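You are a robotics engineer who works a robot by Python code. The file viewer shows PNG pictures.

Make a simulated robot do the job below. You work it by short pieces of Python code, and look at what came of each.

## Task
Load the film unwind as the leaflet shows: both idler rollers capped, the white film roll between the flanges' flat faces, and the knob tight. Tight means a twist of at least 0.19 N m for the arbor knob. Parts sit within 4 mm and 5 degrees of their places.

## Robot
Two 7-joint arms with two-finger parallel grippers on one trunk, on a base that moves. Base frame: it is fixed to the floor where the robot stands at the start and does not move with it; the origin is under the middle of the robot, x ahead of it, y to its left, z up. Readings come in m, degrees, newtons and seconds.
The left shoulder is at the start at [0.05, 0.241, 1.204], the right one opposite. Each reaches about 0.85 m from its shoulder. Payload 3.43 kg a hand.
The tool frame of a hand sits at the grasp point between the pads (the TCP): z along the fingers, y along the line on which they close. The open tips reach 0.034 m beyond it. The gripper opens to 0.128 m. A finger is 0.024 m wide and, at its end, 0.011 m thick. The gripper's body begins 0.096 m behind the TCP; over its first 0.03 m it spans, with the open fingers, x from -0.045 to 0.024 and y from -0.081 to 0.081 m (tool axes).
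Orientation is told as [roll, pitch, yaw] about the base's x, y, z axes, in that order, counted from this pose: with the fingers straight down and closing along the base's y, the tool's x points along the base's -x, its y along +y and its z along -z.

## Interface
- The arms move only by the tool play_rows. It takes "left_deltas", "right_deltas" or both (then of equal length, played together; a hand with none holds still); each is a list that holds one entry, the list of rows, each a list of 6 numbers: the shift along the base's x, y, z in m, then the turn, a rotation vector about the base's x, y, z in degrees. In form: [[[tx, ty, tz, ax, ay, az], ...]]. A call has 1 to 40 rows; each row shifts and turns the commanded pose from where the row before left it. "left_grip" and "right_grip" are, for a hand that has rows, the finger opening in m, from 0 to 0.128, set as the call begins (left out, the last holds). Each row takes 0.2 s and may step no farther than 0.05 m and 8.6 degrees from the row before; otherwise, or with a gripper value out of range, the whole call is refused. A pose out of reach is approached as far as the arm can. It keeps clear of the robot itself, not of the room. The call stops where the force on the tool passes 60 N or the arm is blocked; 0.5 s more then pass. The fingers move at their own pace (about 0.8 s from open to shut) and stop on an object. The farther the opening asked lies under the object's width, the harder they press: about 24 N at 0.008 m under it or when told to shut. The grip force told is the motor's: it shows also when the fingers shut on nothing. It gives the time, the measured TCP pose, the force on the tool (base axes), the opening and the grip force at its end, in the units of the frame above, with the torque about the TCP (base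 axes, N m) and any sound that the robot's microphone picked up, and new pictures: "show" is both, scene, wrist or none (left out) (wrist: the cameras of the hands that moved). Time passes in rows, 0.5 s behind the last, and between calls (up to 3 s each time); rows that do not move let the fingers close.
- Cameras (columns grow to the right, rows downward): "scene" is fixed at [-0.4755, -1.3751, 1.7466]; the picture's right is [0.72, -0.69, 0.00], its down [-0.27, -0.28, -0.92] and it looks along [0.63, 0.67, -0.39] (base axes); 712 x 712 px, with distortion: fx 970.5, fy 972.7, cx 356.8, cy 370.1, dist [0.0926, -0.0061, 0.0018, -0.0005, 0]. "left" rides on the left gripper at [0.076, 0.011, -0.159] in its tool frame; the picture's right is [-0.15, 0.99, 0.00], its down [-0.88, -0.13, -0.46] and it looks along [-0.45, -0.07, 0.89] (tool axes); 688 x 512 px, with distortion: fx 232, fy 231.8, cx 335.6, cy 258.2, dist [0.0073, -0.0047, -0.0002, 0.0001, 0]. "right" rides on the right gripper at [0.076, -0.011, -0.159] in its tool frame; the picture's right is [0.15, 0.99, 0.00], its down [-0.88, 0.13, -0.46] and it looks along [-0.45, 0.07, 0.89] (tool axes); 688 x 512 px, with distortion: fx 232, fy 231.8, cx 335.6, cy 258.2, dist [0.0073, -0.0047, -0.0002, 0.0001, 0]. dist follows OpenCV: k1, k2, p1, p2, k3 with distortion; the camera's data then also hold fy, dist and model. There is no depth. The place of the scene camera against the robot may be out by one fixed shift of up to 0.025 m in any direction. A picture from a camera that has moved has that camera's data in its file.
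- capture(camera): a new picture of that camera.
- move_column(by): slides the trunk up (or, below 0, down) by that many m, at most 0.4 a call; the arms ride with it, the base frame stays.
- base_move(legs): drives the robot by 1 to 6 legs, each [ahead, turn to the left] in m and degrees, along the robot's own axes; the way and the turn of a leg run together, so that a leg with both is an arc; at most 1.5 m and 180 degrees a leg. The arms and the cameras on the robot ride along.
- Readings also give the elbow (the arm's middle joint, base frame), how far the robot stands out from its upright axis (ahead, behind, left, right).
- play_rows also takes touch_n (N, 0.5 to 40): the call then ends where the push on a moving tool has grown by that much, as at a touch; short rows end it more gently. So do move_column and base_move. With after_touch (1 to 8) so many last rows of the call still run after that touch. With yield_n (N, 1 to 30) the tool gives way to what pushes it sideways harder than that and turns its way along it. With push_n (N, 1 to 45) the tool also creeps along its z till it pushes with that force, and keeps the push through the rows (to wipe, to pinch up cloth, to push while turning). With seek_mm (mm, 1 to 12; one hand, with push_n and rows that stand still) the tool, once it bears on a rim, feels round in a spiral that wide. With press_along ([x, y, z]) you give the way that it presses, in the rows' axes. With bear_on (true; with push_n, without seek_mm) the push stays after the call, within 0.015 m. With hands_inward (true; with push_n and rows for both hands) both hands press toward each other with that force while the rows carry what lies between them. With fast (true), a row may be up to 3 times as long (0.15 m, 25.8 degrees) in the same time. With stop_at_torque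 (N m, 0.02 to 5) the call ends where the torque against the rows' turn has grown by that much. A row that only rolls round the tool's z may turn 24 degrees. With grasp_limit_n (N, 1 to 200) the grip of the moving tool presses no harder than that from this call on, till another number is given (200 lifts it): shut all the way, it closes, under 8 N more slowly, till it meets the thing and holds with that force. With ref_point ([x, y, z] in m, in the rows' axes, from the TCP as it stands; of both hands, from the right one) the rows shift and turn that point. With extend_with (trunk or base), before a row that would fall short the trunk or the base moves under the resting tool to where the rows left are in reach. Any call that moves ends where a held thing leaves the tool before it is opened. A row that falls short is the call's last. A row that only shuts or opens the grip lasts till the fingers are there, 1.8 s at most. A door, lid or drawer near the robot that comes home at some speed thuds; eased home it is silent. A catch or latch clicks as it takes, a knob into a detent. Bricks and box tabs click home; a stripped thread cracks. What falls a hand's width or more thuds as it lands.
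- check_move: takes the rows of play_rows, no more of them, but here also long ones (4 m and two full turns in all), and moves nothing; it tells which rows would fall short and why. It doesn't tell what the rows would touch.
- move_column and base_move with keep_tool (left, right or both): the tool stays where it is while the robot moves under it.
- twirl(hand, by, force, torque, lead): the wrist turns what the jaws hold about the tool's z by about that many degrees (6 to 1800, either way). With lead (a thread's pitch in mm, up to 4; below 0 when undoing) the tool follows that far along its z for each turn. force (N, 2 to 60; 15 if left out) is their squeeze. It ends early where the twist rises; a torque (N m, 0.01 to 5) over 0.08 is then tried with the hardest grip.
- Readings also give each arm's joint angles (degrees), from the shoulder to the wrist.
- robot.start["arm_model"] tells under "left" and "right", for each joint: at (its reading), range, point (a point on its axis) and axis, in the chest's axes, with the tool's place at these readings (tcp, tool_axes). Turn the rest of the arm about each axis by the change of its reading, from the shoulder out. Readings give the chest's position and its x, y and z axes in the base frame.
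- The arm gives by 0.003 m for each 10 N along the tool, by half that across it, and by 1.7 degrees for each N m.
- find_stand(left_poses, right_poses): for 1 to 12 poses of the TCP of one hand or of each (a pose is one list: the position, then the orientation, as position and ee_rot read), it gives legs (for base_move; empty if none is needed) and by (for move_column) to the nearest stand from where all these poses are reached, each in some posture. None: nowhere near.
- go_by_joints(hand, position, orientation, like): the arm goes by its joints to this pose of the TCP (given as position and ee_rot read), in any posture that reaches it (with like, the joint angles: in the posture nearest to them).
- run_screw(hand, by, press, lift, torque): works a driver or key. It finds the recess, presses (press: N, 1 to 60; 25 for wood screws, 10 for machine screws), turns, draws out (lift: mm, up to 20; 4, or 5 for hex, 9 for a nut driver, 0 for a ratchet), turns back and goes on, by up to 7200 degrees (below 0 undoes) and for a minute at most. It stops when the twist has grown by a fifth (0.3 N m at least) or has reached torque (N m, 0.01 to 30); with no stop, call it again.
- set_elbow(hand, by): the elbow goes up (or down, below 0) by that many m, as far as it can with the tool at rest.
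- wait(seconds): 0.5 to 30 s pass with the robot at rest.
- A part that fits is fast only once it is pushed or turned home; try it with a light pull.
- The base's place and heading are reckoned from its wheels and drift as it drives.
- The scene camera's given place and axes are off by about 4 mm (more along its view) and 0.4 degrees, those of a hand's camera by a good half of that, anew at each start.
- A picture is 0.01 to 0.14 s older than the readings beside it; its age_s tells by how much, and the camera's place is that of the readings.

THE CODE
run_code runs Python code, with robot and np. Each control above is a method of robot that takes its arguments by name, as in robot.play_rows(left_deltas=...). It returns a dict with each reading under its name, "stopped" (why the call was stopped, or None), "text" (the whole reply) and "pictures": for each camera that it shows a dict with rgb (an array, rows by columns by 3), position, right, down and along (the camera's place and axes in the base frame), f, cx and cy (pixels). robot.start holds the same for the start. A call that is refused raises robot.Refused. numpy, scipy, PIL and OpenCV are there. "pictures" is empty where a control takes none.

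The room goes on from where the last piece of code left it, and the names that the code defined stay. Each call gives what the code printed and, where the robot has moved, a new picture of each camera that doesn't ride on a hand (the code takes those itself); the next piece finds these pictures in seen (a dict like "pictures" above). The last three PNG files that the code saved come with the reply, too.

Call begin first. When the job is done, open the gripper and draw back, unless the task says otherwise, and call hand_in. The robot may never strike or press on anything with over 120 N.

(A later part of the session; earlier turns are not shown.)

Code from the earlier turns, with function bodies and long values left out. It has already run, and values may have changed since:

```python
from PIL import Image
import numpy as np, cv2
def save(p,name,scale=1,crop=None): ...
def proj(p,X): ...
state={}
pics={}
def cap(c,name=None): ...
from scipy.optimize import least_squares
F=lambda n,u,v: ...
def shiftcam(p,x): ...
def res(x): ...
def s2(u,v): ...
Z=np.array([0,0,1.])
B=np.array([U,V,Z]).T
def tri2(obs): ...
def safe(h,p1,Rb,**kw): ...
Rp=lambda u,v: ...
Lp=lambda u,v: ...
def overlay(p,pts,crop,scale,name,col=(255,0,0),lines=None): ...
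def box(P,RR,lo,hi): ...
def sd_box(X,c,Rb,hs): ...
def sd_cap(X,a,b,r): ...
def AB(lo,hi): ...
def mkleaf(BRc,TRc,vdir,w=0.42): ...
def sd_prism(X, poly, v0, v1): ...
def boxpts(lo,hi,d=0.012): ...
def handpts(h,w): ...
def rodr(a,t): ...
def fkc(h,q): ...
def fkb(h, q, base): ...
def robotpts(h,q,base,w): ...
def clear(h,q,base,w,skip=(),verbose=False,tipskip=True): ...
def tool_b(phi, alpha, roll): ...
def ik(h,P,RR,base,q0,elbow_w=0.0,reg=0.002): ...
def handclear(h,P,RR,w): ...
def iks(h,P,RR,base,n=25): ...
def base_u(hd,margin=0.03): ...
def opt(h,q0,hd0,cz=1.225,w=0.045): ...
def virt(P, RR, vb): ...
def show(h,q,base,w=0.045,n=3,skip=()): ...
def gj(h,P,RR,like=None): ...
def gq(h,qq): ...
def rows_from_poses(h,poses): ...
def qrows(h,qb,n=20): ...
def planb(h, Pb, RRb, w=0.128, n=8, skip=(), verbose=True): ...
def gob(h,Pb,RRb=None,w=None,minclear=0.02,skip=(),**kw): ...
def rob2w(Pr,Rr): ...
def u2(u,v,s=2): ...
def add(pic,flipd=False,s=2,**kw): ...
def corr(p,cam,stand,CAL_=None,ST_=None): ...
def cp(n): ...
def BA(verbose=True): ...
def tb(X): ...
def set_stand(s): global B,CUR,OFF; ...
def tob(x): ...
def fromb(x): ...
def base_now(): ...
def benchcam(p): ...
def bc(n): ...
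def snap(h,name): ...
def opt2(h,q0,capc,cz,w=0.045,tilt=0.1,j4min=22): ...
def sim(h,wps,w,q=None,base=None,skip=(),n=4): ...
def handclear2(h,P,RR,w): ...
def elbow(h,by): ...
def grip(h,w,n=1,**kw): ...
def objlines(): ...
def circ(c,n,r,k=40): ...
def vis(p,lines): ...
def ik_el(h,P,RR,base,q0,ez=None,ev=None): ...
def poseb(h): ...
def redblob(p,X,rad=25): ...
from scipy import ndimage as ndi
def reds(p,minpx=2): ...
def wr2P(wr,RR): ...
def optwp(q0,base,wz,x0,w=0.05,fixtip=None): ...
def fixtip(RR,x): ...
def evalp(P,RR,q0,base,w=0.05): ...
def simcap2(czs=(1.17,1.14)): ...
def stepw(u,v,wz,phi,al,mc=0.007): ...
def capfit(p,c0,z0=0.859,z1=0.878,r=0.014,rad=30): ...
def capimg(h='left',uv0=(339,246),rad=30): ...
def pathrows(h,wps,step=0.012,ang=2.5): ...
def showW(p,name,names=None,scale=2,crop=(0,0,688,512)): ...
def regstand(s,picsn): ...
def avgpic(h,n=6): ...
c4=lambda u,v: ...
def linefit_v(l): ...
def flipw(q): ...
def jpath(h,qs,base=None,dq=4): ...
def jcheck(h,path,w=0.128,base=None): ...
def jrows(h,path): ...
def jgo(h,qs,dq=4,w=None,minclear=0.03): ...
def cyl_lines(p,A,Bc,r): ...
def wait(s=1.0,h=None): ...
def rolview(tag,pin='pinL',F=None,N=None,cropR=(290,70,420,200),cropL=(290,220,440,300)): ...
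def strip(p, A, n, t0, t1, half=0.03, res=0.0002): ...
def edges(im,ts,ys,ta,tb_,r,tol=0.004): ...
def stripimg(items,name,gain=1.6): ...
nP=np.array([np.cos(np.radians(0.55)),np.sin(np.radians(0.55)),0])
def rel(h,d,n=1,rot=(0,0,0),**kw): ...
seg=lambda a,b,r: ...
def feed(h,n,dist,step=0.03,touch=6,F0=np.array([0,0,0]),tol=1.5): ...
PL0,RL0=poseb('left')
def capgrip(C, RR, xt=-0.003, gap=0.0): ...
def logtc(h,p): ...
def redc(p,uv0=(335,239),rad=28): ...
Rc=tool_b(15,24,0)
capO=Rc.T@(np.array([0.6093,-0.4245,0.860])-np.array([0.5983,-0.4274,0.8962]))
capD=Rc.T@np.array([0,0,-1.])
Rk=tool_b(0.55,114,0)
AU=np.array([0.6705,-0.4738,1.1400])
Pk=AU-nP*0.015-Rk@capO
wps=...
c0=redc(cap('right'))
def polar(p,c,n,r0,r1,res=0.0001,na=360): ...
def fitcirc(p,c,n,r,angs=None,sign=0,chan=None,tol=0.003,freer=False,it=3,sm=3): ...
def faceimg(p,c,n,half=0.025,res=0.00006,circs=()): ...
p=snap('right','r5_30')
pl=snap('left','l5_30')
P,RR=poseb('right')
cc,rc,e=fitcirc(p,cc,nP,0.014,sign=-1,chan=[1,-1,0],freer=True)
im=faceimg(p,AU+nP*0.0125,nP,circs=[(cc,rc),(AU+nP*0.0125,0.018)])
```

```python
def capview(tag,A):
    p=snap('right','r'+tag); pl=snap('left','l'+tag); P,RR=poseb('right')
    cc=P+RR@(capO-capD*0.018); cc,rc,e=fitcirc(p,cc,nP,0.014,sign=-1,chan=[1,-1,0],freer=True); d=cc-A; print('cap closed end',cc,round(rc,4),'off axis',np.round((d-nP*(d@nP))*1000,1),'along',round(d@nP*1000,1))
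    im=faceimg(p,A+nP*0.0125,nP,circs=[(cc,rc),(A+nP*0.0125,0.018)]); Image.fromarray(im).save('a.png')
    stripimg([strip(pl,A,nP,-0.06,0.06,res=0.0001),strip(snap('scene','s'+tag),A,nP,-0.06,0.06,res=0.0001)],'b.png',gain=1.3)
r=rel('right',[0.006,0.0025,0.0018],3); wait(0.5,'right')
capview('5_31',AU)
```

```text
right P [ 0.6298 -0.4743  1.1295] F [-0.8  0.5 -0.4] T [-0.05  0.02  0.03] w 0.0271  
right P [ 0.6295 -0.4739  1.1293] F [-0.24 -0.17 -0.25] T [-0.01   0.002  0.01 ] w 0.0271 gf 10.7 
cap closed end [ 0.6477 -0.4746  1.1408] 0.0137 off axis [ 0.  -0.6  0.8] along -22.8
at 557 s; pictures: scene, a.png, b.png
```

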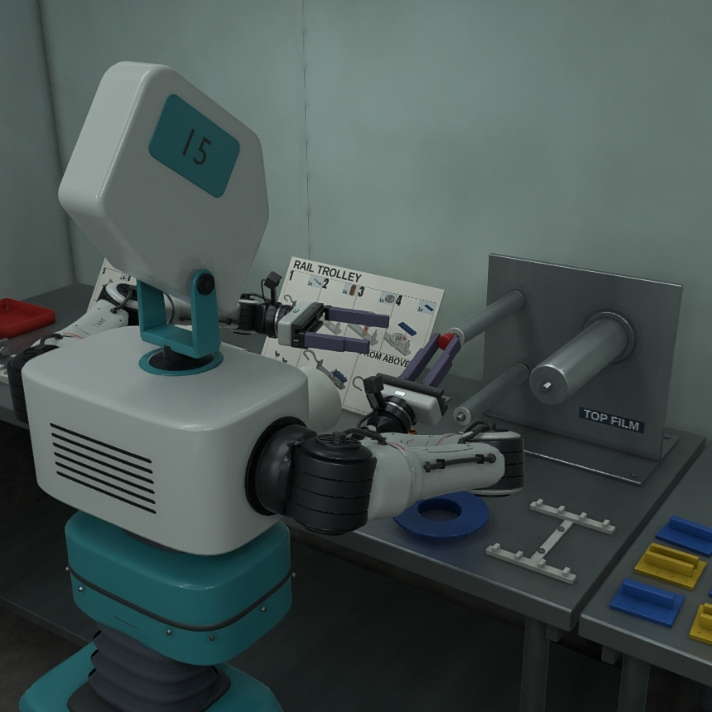

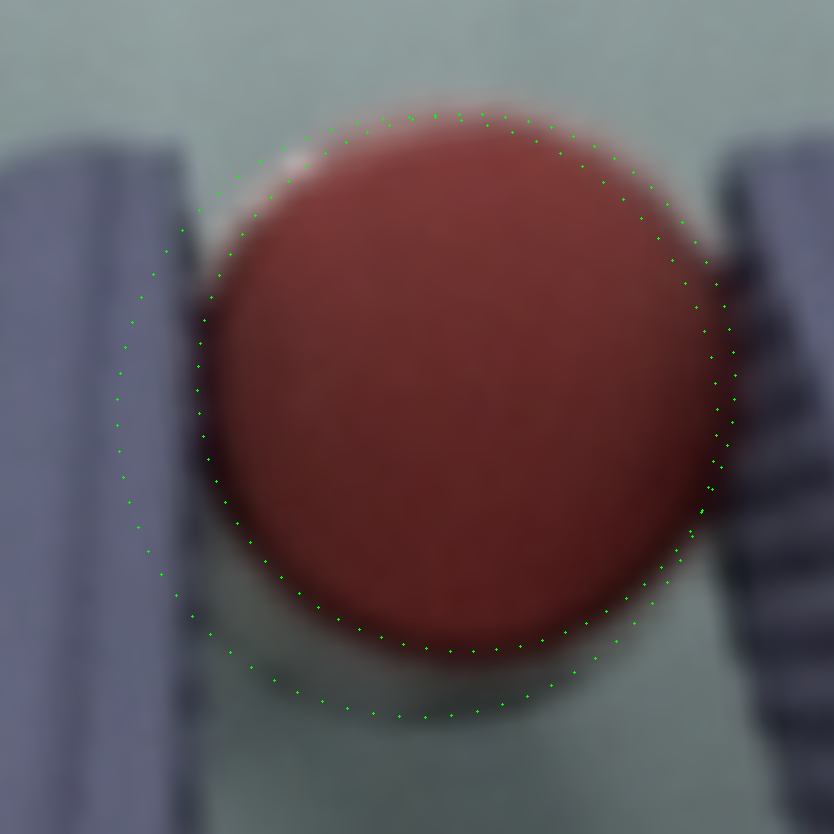

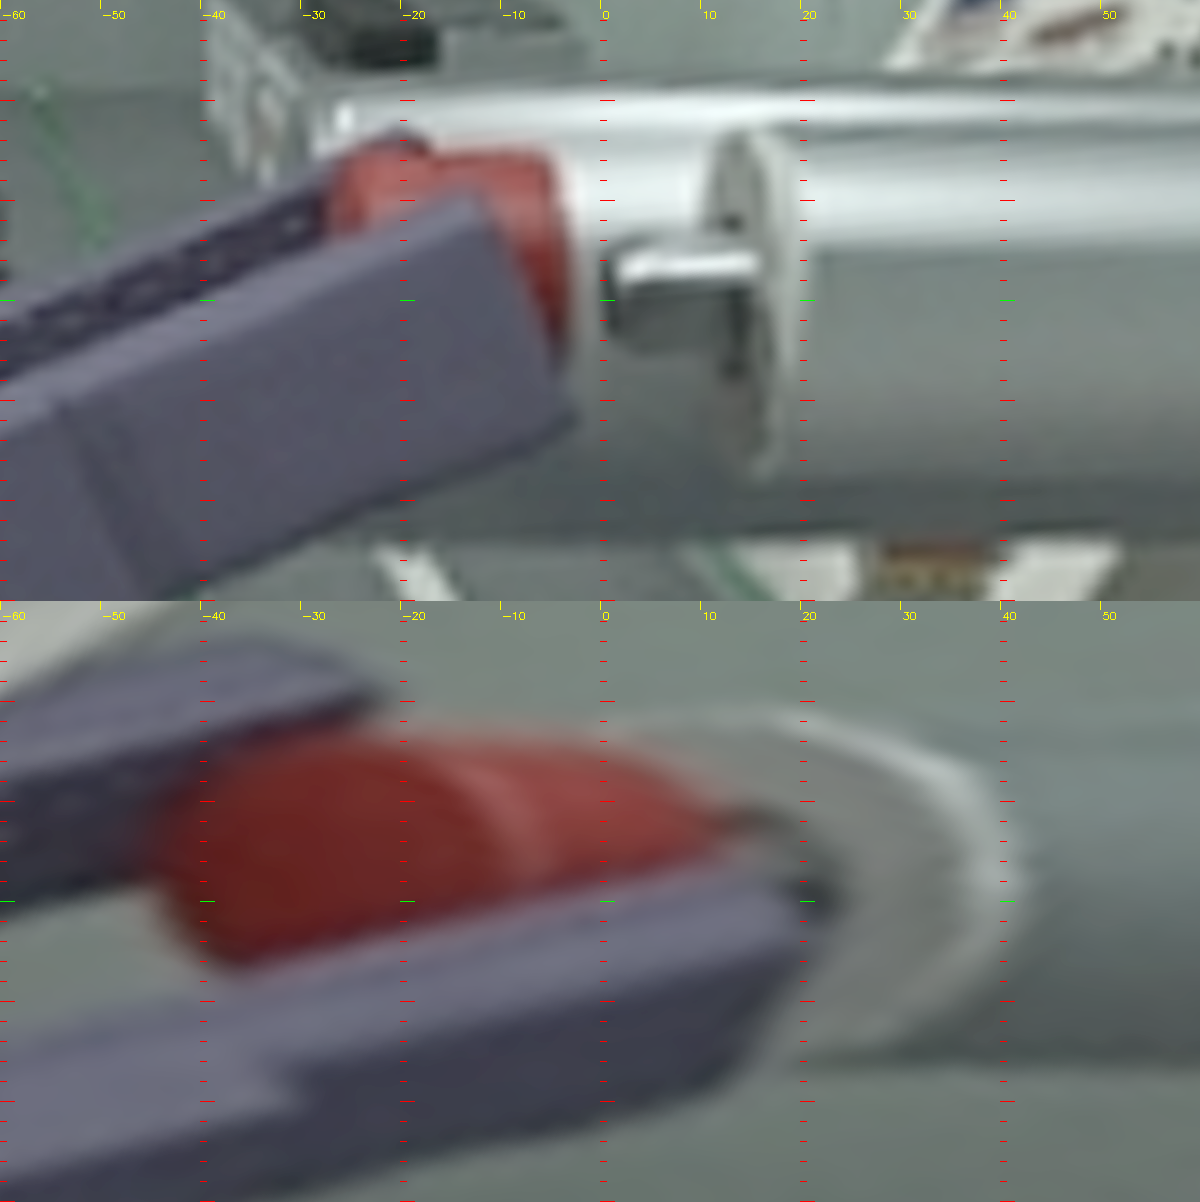

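```python
r=rel('right',nP*0.016+[0,0,-0.0003],20,touch_n=3); wait(0.5,'right')
capview('5_32',AU); print(redc(pics['r5_32']))
```

```text
right p [0.7223, -0.3336, 1.1287] rot [179.4, 65.9, 11.2] F [1.1, -0.5, -0.6] T [-0.02, 0.01, -0.02] w 0.0271 gf 10.7 J [74.5, 11.8, -103.4, 78.4, -41.9, -80.5, -64.5]
STOPPED stopped in row 18 (right hand): the force on the tool changed by as much as was asked; the commanded pose now lies on the row's line, as far along as the tool got
  | right joints allow a turn about the tool's z of: [250.0, -130.0] | stops so far: 1 | stopped in row 18 (right hand): the force on the tool changed by as much as was asked; the commanded pose now lies on the row's line, as far along as the tool got
right P [ 0.6421 -0.4743  1.1287] F [ 1.  -0.7 -0.6] T [-0.02  0.01 -0.02] w 0.0271  stopped in row 18 (right hand): the force on the tool changed by as much as was asked; the commanded pose now lies on the row's line, as far along as the tool got
right P [ 0.6418 -0.4744  1.1286] F [ 0.4  -0.96 -0.25] T [ 0.02  -0.004 -0.02 ] w 0.0271 gf 10.4 
cap closed end [ 0.66   -0.4741  1.1401] 0.0139 off axis [ 0.  -0.2  0.1] along -10.5
(336.47, 239.41, 904)
at 562 s; pictures: scene, a.png, b.png
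```

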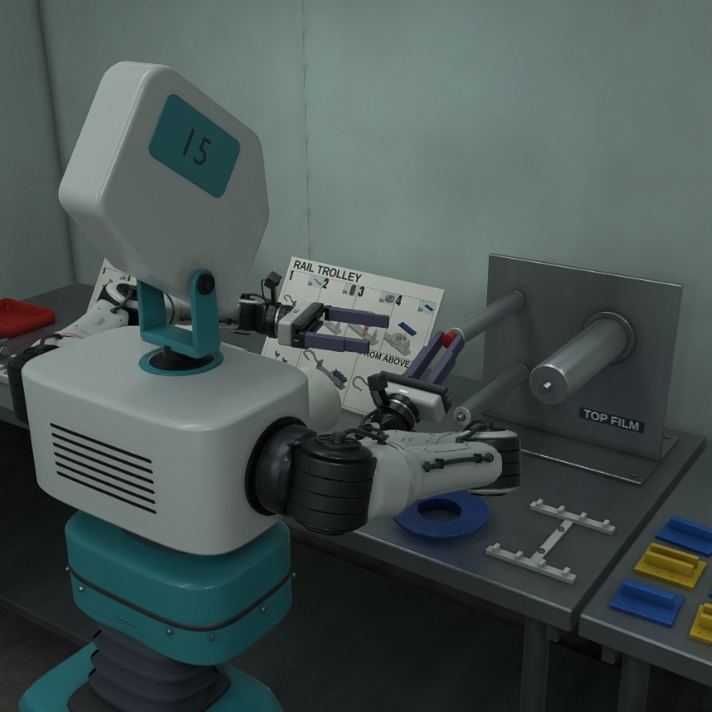

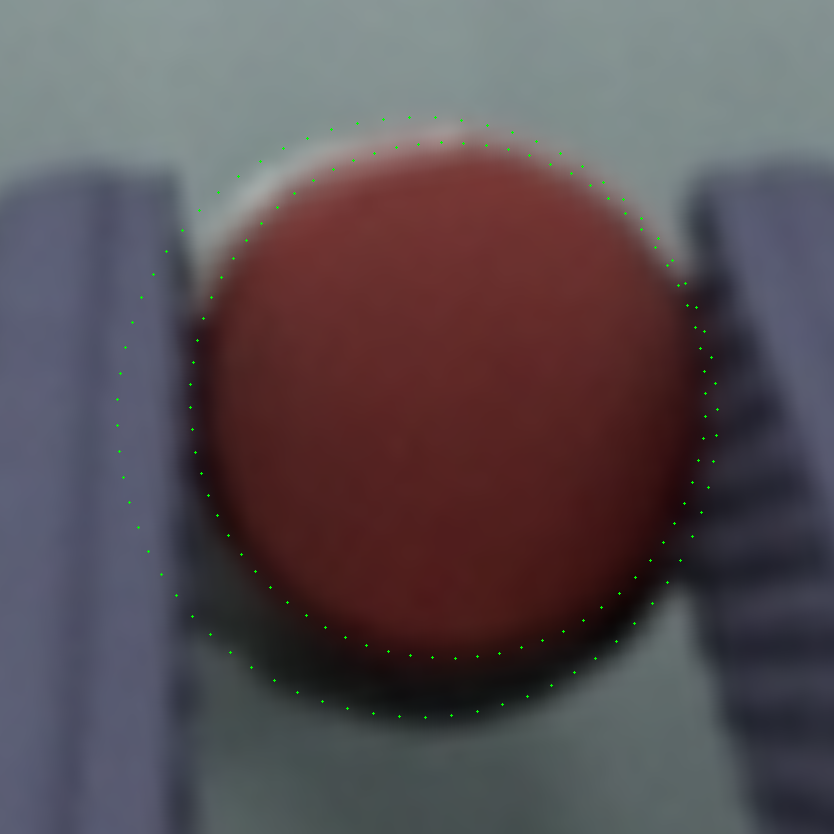

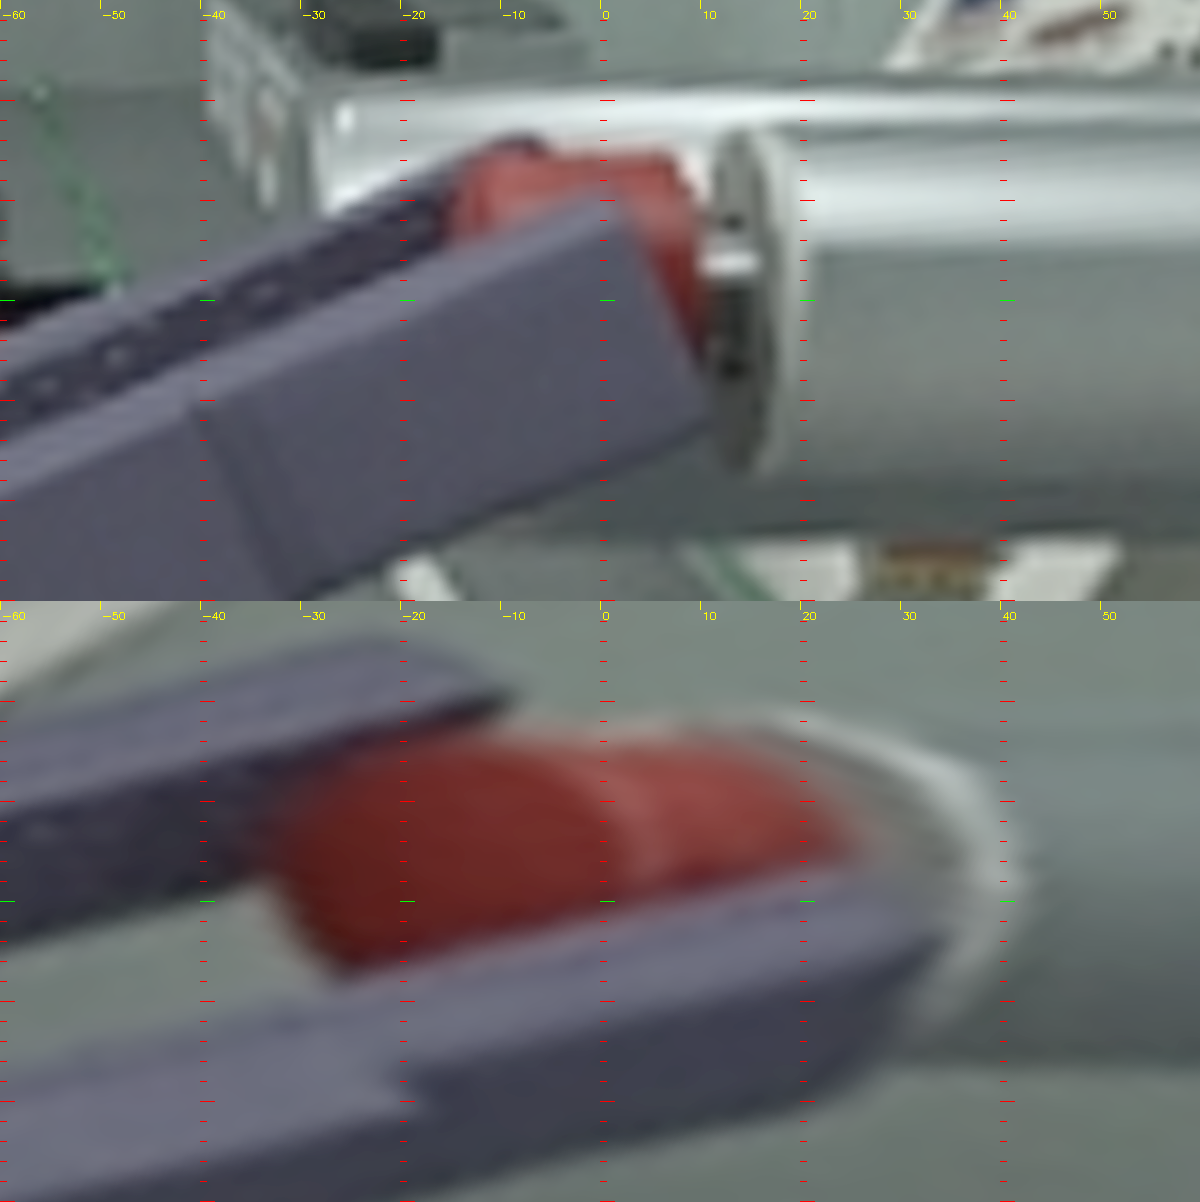

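```python
state['heard']=None
for i in range(8):
    r=rel('right',nP*0.001,2); F=B.T@np.array(r['right_wrist_force'])
    if r.get('heard') or F[0]<-11: break
wait(0.5,'right')
capview('5_33',AU); print(redc(pics['r5_33']))
```

```text
right P [ 0.6423 -0.4737  1.1291] F [-0.9 -1.4 -0.8] T [ 0.04 -0.01 -0.09] w 0.0271  
right P [ 0.6428 -0.4739  1.1289] F [-0.3 -1.4 -2. ] T [ 0.03  0.05 -0.06] w 0.0271  
right P [ 0.6432 -0.4739  1.1289] F [-2.6 -2.3 -2.7] T [ 0.04  0.08 -0.08] w 0.0271  
right P [ 0.6442 -0.475   1.1284] F [-2.2 -1.6 -1.8] T [ 0.02  0.05 -0.08] w 0.0271  
right P [ 0.6456 -0.4726  1.129 ] F [-1.  -2.1 -3. ] T [ 0.01 -0.02 -0.09] w 0.0271  
right P [ 0.6466 -0.4733  1.129 ] F [-0.6 -1.7 -1.2] T [ 0.05  0.01 -0.07] w 0.0271  
right P [ 0.647  -0.4734  1.1291] F [-2.3 -2.7 -2.1] T [ 0.04  0.01 -0.04] w 0.0271  
right P [ 0.6473 -0.4737  1.1293] F [-5.7 -2.9 -1.4] T [ 0.03 -0.06 -0.06] w 0.0271  
right P [ 0.6474 -0.4736  1.1293] F [-5.04 -2.11 -1.47] T [ 0.006 -0.022 -0.07 ] w 0.0271 gf 10.9 
cap closed end [ 0.6655 -0.475   1.1407] 0.0138 off axis [ 0.  -1.2  0.7] along -5.0
(336.43, 239.41, 911)
at 567 s; pictures: scene, a.png, b.png
```

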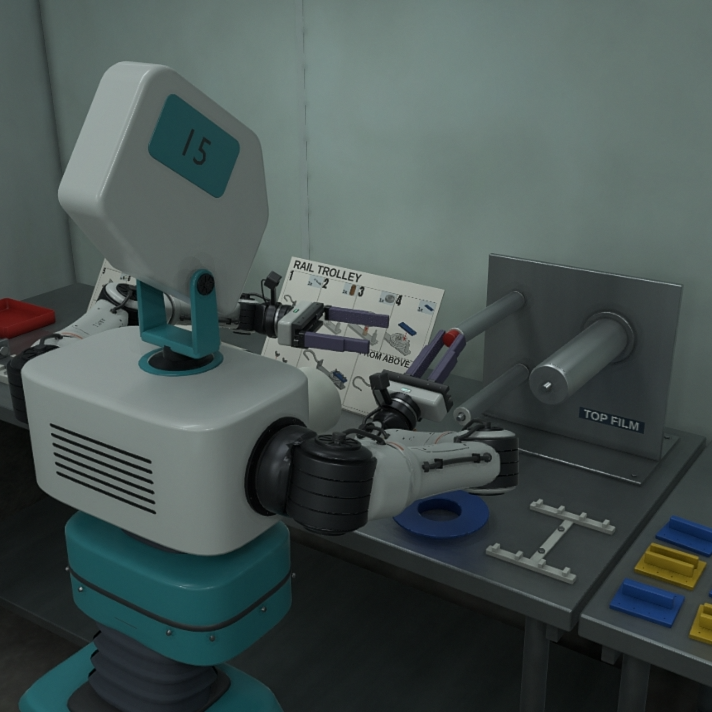

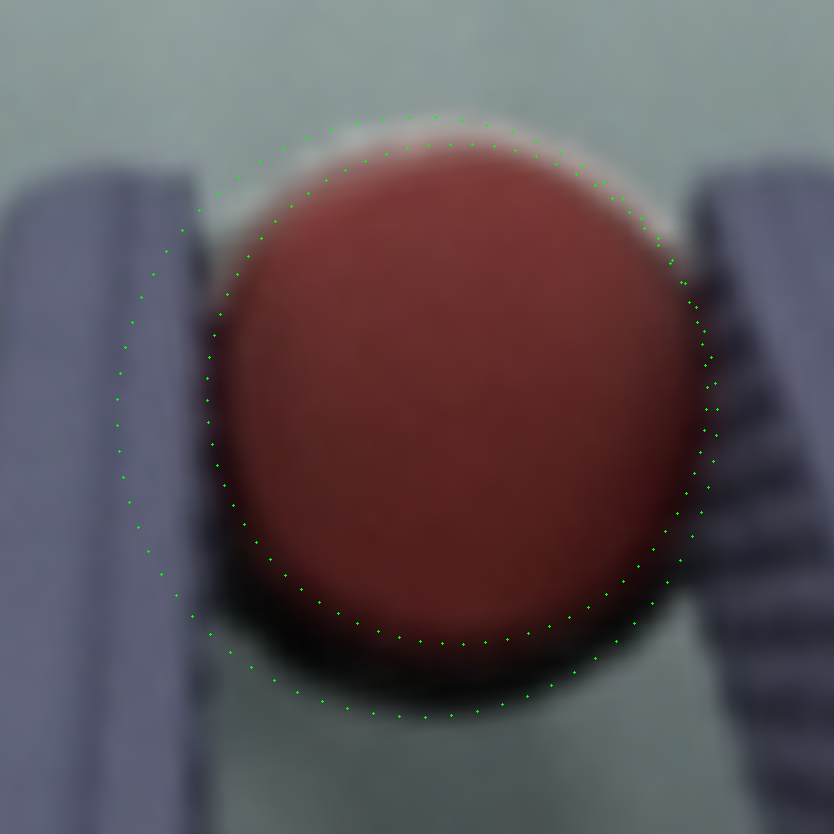

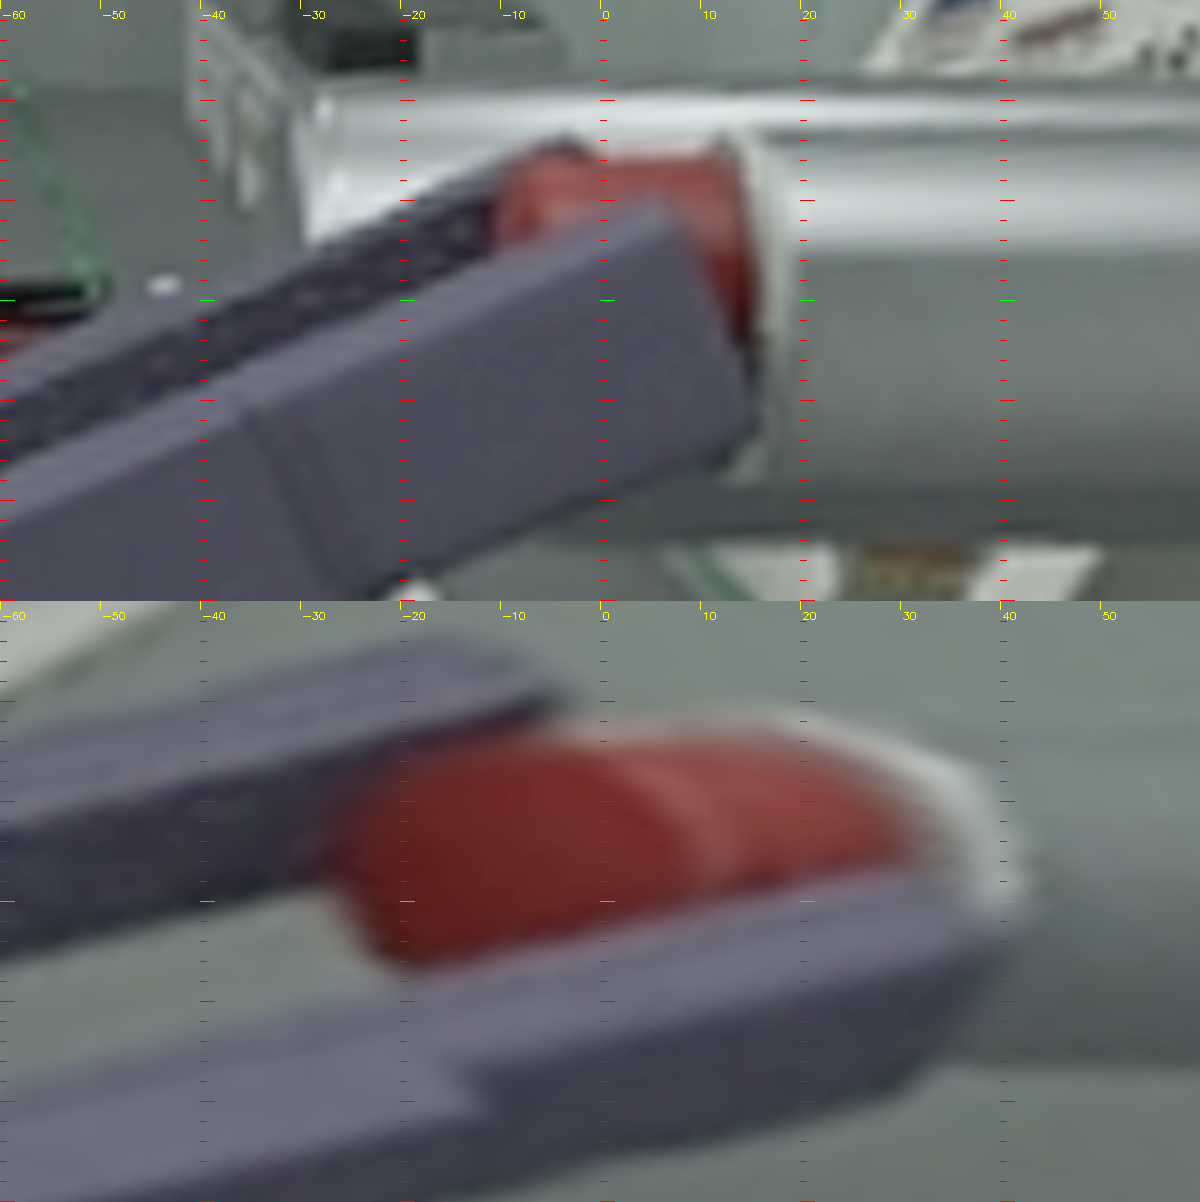

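```python
r=rel('right',[0,-0.0004,-0.0003],1)
for i in range(4):
    r=rel('right',nP*0.0008,2); F=B.T@np.array(r['right_wrist_force'])
    if r.get('heard') or F[0]<-12: break
wait(0.5,'right'); print(redc(cap('right')))
n_back=i+1
for i in range(n_back+5):
    r=rel('right',-nP*0.0008,1); F=B.T@np.array(r['right_wrist_force'])
    if F[0]>3: break
wait(0.5,'right')
capview('5_34',AU); print(redc(pics['r5_34']))
```

```text
right P [ 0.6474 -0.4736  1.1292] F [-5.5 -2.  -1.7] T [ 0.04 -0.05 -0.05] w 0.0271  
right P [ 0.6474 -0.4737  1.1292] F [-8.  -2.6 -2.3] T [ 0.04 -0.01 -0.04] w 0.027  
right P [ 0.6475 -0.4737  1.1292] F [-6.2 -3.  -1.9] T [-0.   -0.01 -0.08] w 0.027  
right P [ 0.6476 -0.4737  1.1292] F [-10.8  -3.7  -1.5] T [ 0.08 -0.03 -0.1 ] w 0.0268 snap 
right P [ 0.6476 -0.4737  1.1292] F [-10.34  -3.29  -1.75] T [ 0.047 -0.071 -0.07 ] w 0.0271 gf 11.2 
(336.55, 239.4, 909)
right P [ 0.6476 -0.4737  1.1292] F [-10.6  -3.8  -1.8] T [ 0.05 -0.08 -0.1 ] w 0.0271  
right P [ 0.6475 -0.4737  1.1292] F [-8.4 -2.7 -1.9] T [-0.01 -0.09 -0.09] w 0.0271  
right P [ 0.6475 -0.4738  1.1292] F [-5.4 -2.4 -0.3] T [ 0.02 -0.05 -0.08] w 0.0271  
right P [ 0.6475 -0.4738  1.1292] F [-5.6 -2.6 -1.4] T [-0.   -0.06 -0.09] w 0.0271  
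right P [ 0.6471 -0.4739  1.1291] F [-5.1 -2.  -1.8] T [ 0.02 -0.   -0.17] w 0.0271  
right P [ 0.6462 -0.4738  1.1285] F [-1.3 -1.5 -1.1] T [ 0.01 -0.03 -0.05] w 0.0271  
right P [ 0.6461 -0.4738  1.1285] F [ 0.  -1.3 -1.2] T [ 0.04 -0.02 -0.09] w 0.0271  
right P [ 0.6461 -0.4738  1.1286] F [ 3.6  0.5 -2.4] T [-0.01  0.04 -0.04] w 0.0271  
right P [ 0.6461 -0.4738  1.1286] F [ 2.75 -0.49 -1.49] T [ 0.03   0.096 -0.01 ] w 0.0271 gf 10.5 
cap closed end [ 0.6643 -0.4749  1.1393] 0.0138 off axis [ 0.  -1.1 -0.7] along -6.2
(336.43, 239.37, 908)
at 573 s; pictures: scene, a.png, b.png
```

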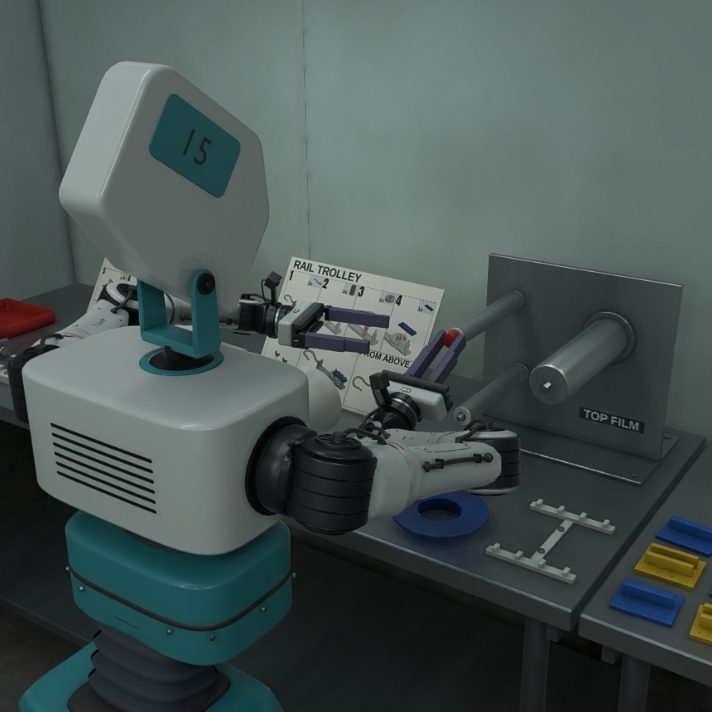

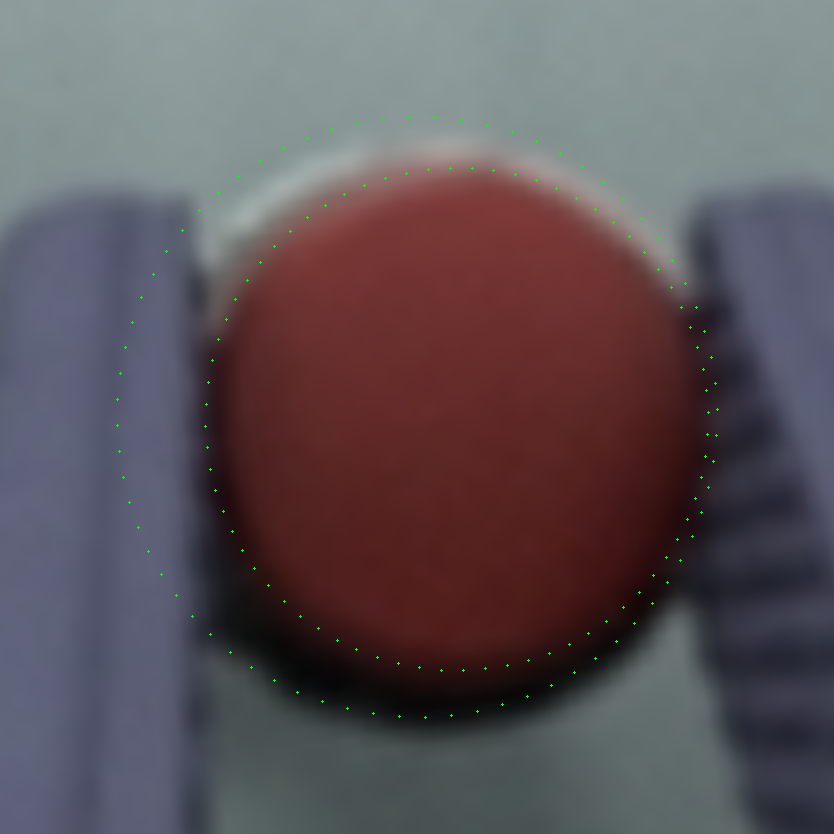

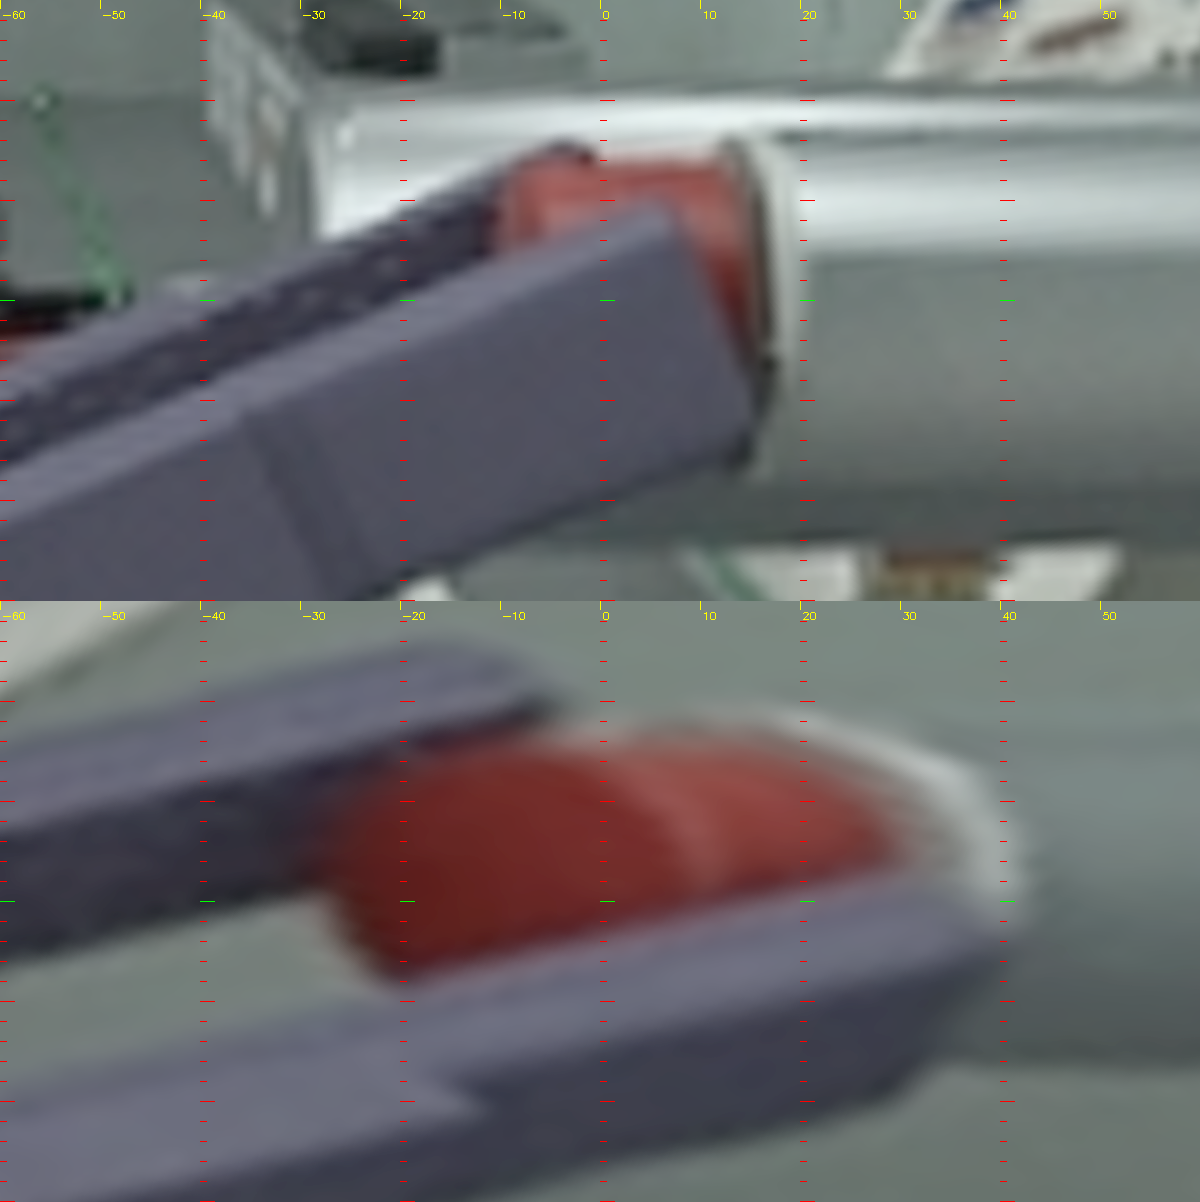

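```python
r=rel('right',nP*0.0008,1)
r=grip('right',0.06,quiet=True,grasp_limit_n=200)
r=rel('right',[-0.09,0,-0.01],6)
p=snap('left','l5_35'); save(p,'b.png',4,(220,120,500,300))
```

```text
right P [ 0.6461 -0.4738  1.1286] F [ 1.1 -1.1 -2. ] T [-0.01  0.07 -0.06] w 0.0271  
right P [ 0.5558 -0.4722  1.1191] F [-0.  -0.1 -0.2] T [-0.04  0.01  0.02] w 0.0597
at 577 s; pictures: scene, b.png
```

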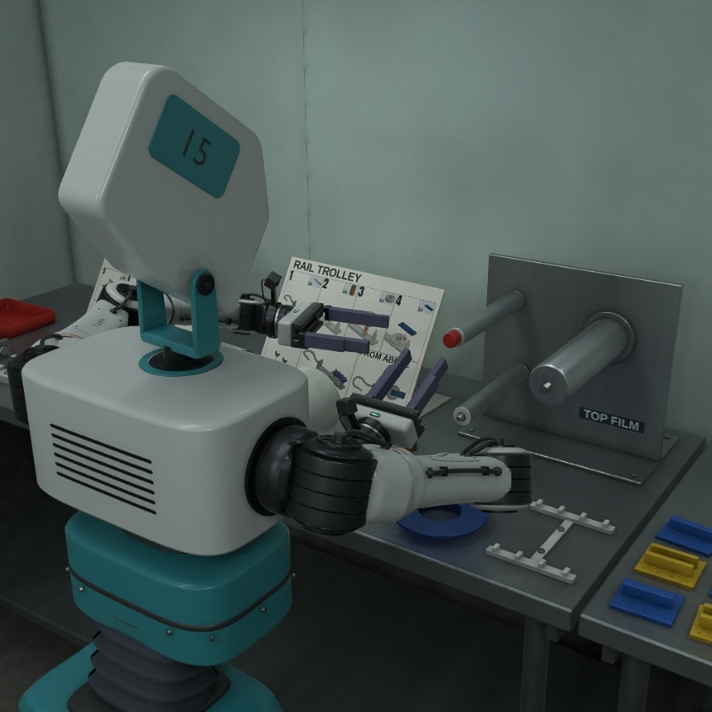

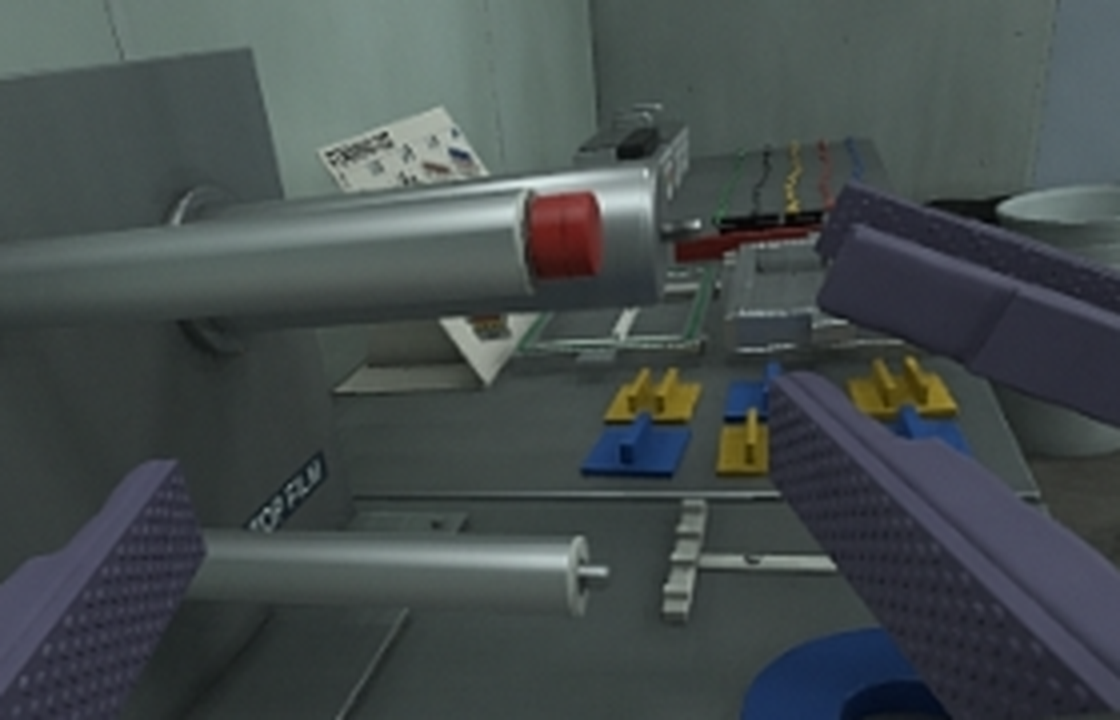

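```python
names=list(pics.keys()); print(names)
old=[n for n in names if '5_' not in n]
def sheet(ns,name,cols=4,s=0.55):
    ims=[]
    for n in ns:
        im=cv2.resize(pics[n]['rgb'],(int(688*s),int(512*s)),interpolation=cv2.INTER_AREA).copy(); cv2.putText(im,n,(5,15),cv2.FONT_HERSHEY_SIMPLEX,0.5,(255,255,0),1); ims.append(im)
    while len(ims)%cols: ims.append(ims[0]*0)
    Image.fromarray(np.vstack([np.hstack(ims[i:i+cols]) for i in range(0,len(ims),cols)])).save(name)
n=len(old); k=(n+2)//3
for i,f in enumerate(['a.png','b.png','c.png']): sheet(old[i*k:(i+1)*k],f,cols=5,s=0.45)
```

```text
['leaf1', 'leaf2', 'leaf3', 'sv1', 'sv2', 'sv3', 'sv4', 'sv5', 'sv6', 'base1', 'look1', 'look2', 'hip1', 'hip2', 'g1', 'g2', 'g3', 'S', 'c1a', 'c1b', 's1', 'c1c', 'c1d', 'c1e', 'c1f', 'f1', 'f2', 'u1', 'f3', 'u2', 'u3', 'c2a', 'c2b', 'c2c', 'c2d', 'c2e', 'h1', 'h2', 'h3', 'h4', 'low1', 'low2', 'low3', 'room1', 'room2', 'room3', 'room4', 'room5', 'room6', 'die1', 's_c2_0', 'r_c2_0', 'l_c2_0', 'r5_0', 'l5_0', 'r5_1', 'r5_2', 'r5_3', 'r5_4', 'l5_1', 's5_1', 'r5_5', 'r5_6', 'l5_2', 'r5_7', 'r5_8', 'r5_9', 'l5_9', 'r5_10', 'l5_10', 'r5_11', 'l5_11', 'l5_12', 'r5_12', 'r5_13', 'l5_13', 'r5_14', 'l5_14', 'r5_15', 'l5_15', 'l5_16', 'r5_16', 'r5_17', 'r5_18', 'r5_19', 'l5_19', 'r5_20', 'l5_20', 'r5_21', 'l5_21', 'r5_22', 'l5_22', 'l5_23', 'r5_23', 'r5_24', 'r5_25', 'r5_26', 'r5_27', 'r5_28', 'r5_29', 'l5_29', 'r5_30', 'l5_30', 's5_30', 'r5_31', 'l5_31', 's5_31', 'r5_32', 'l5_32', 's5_32', 'r5_33', 'l5_33', 's5_33', 'r5_34', 'l5_34', 's5_34', 'l5_35']
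at 577 s; pictures: a.png, b.png, c.png
```

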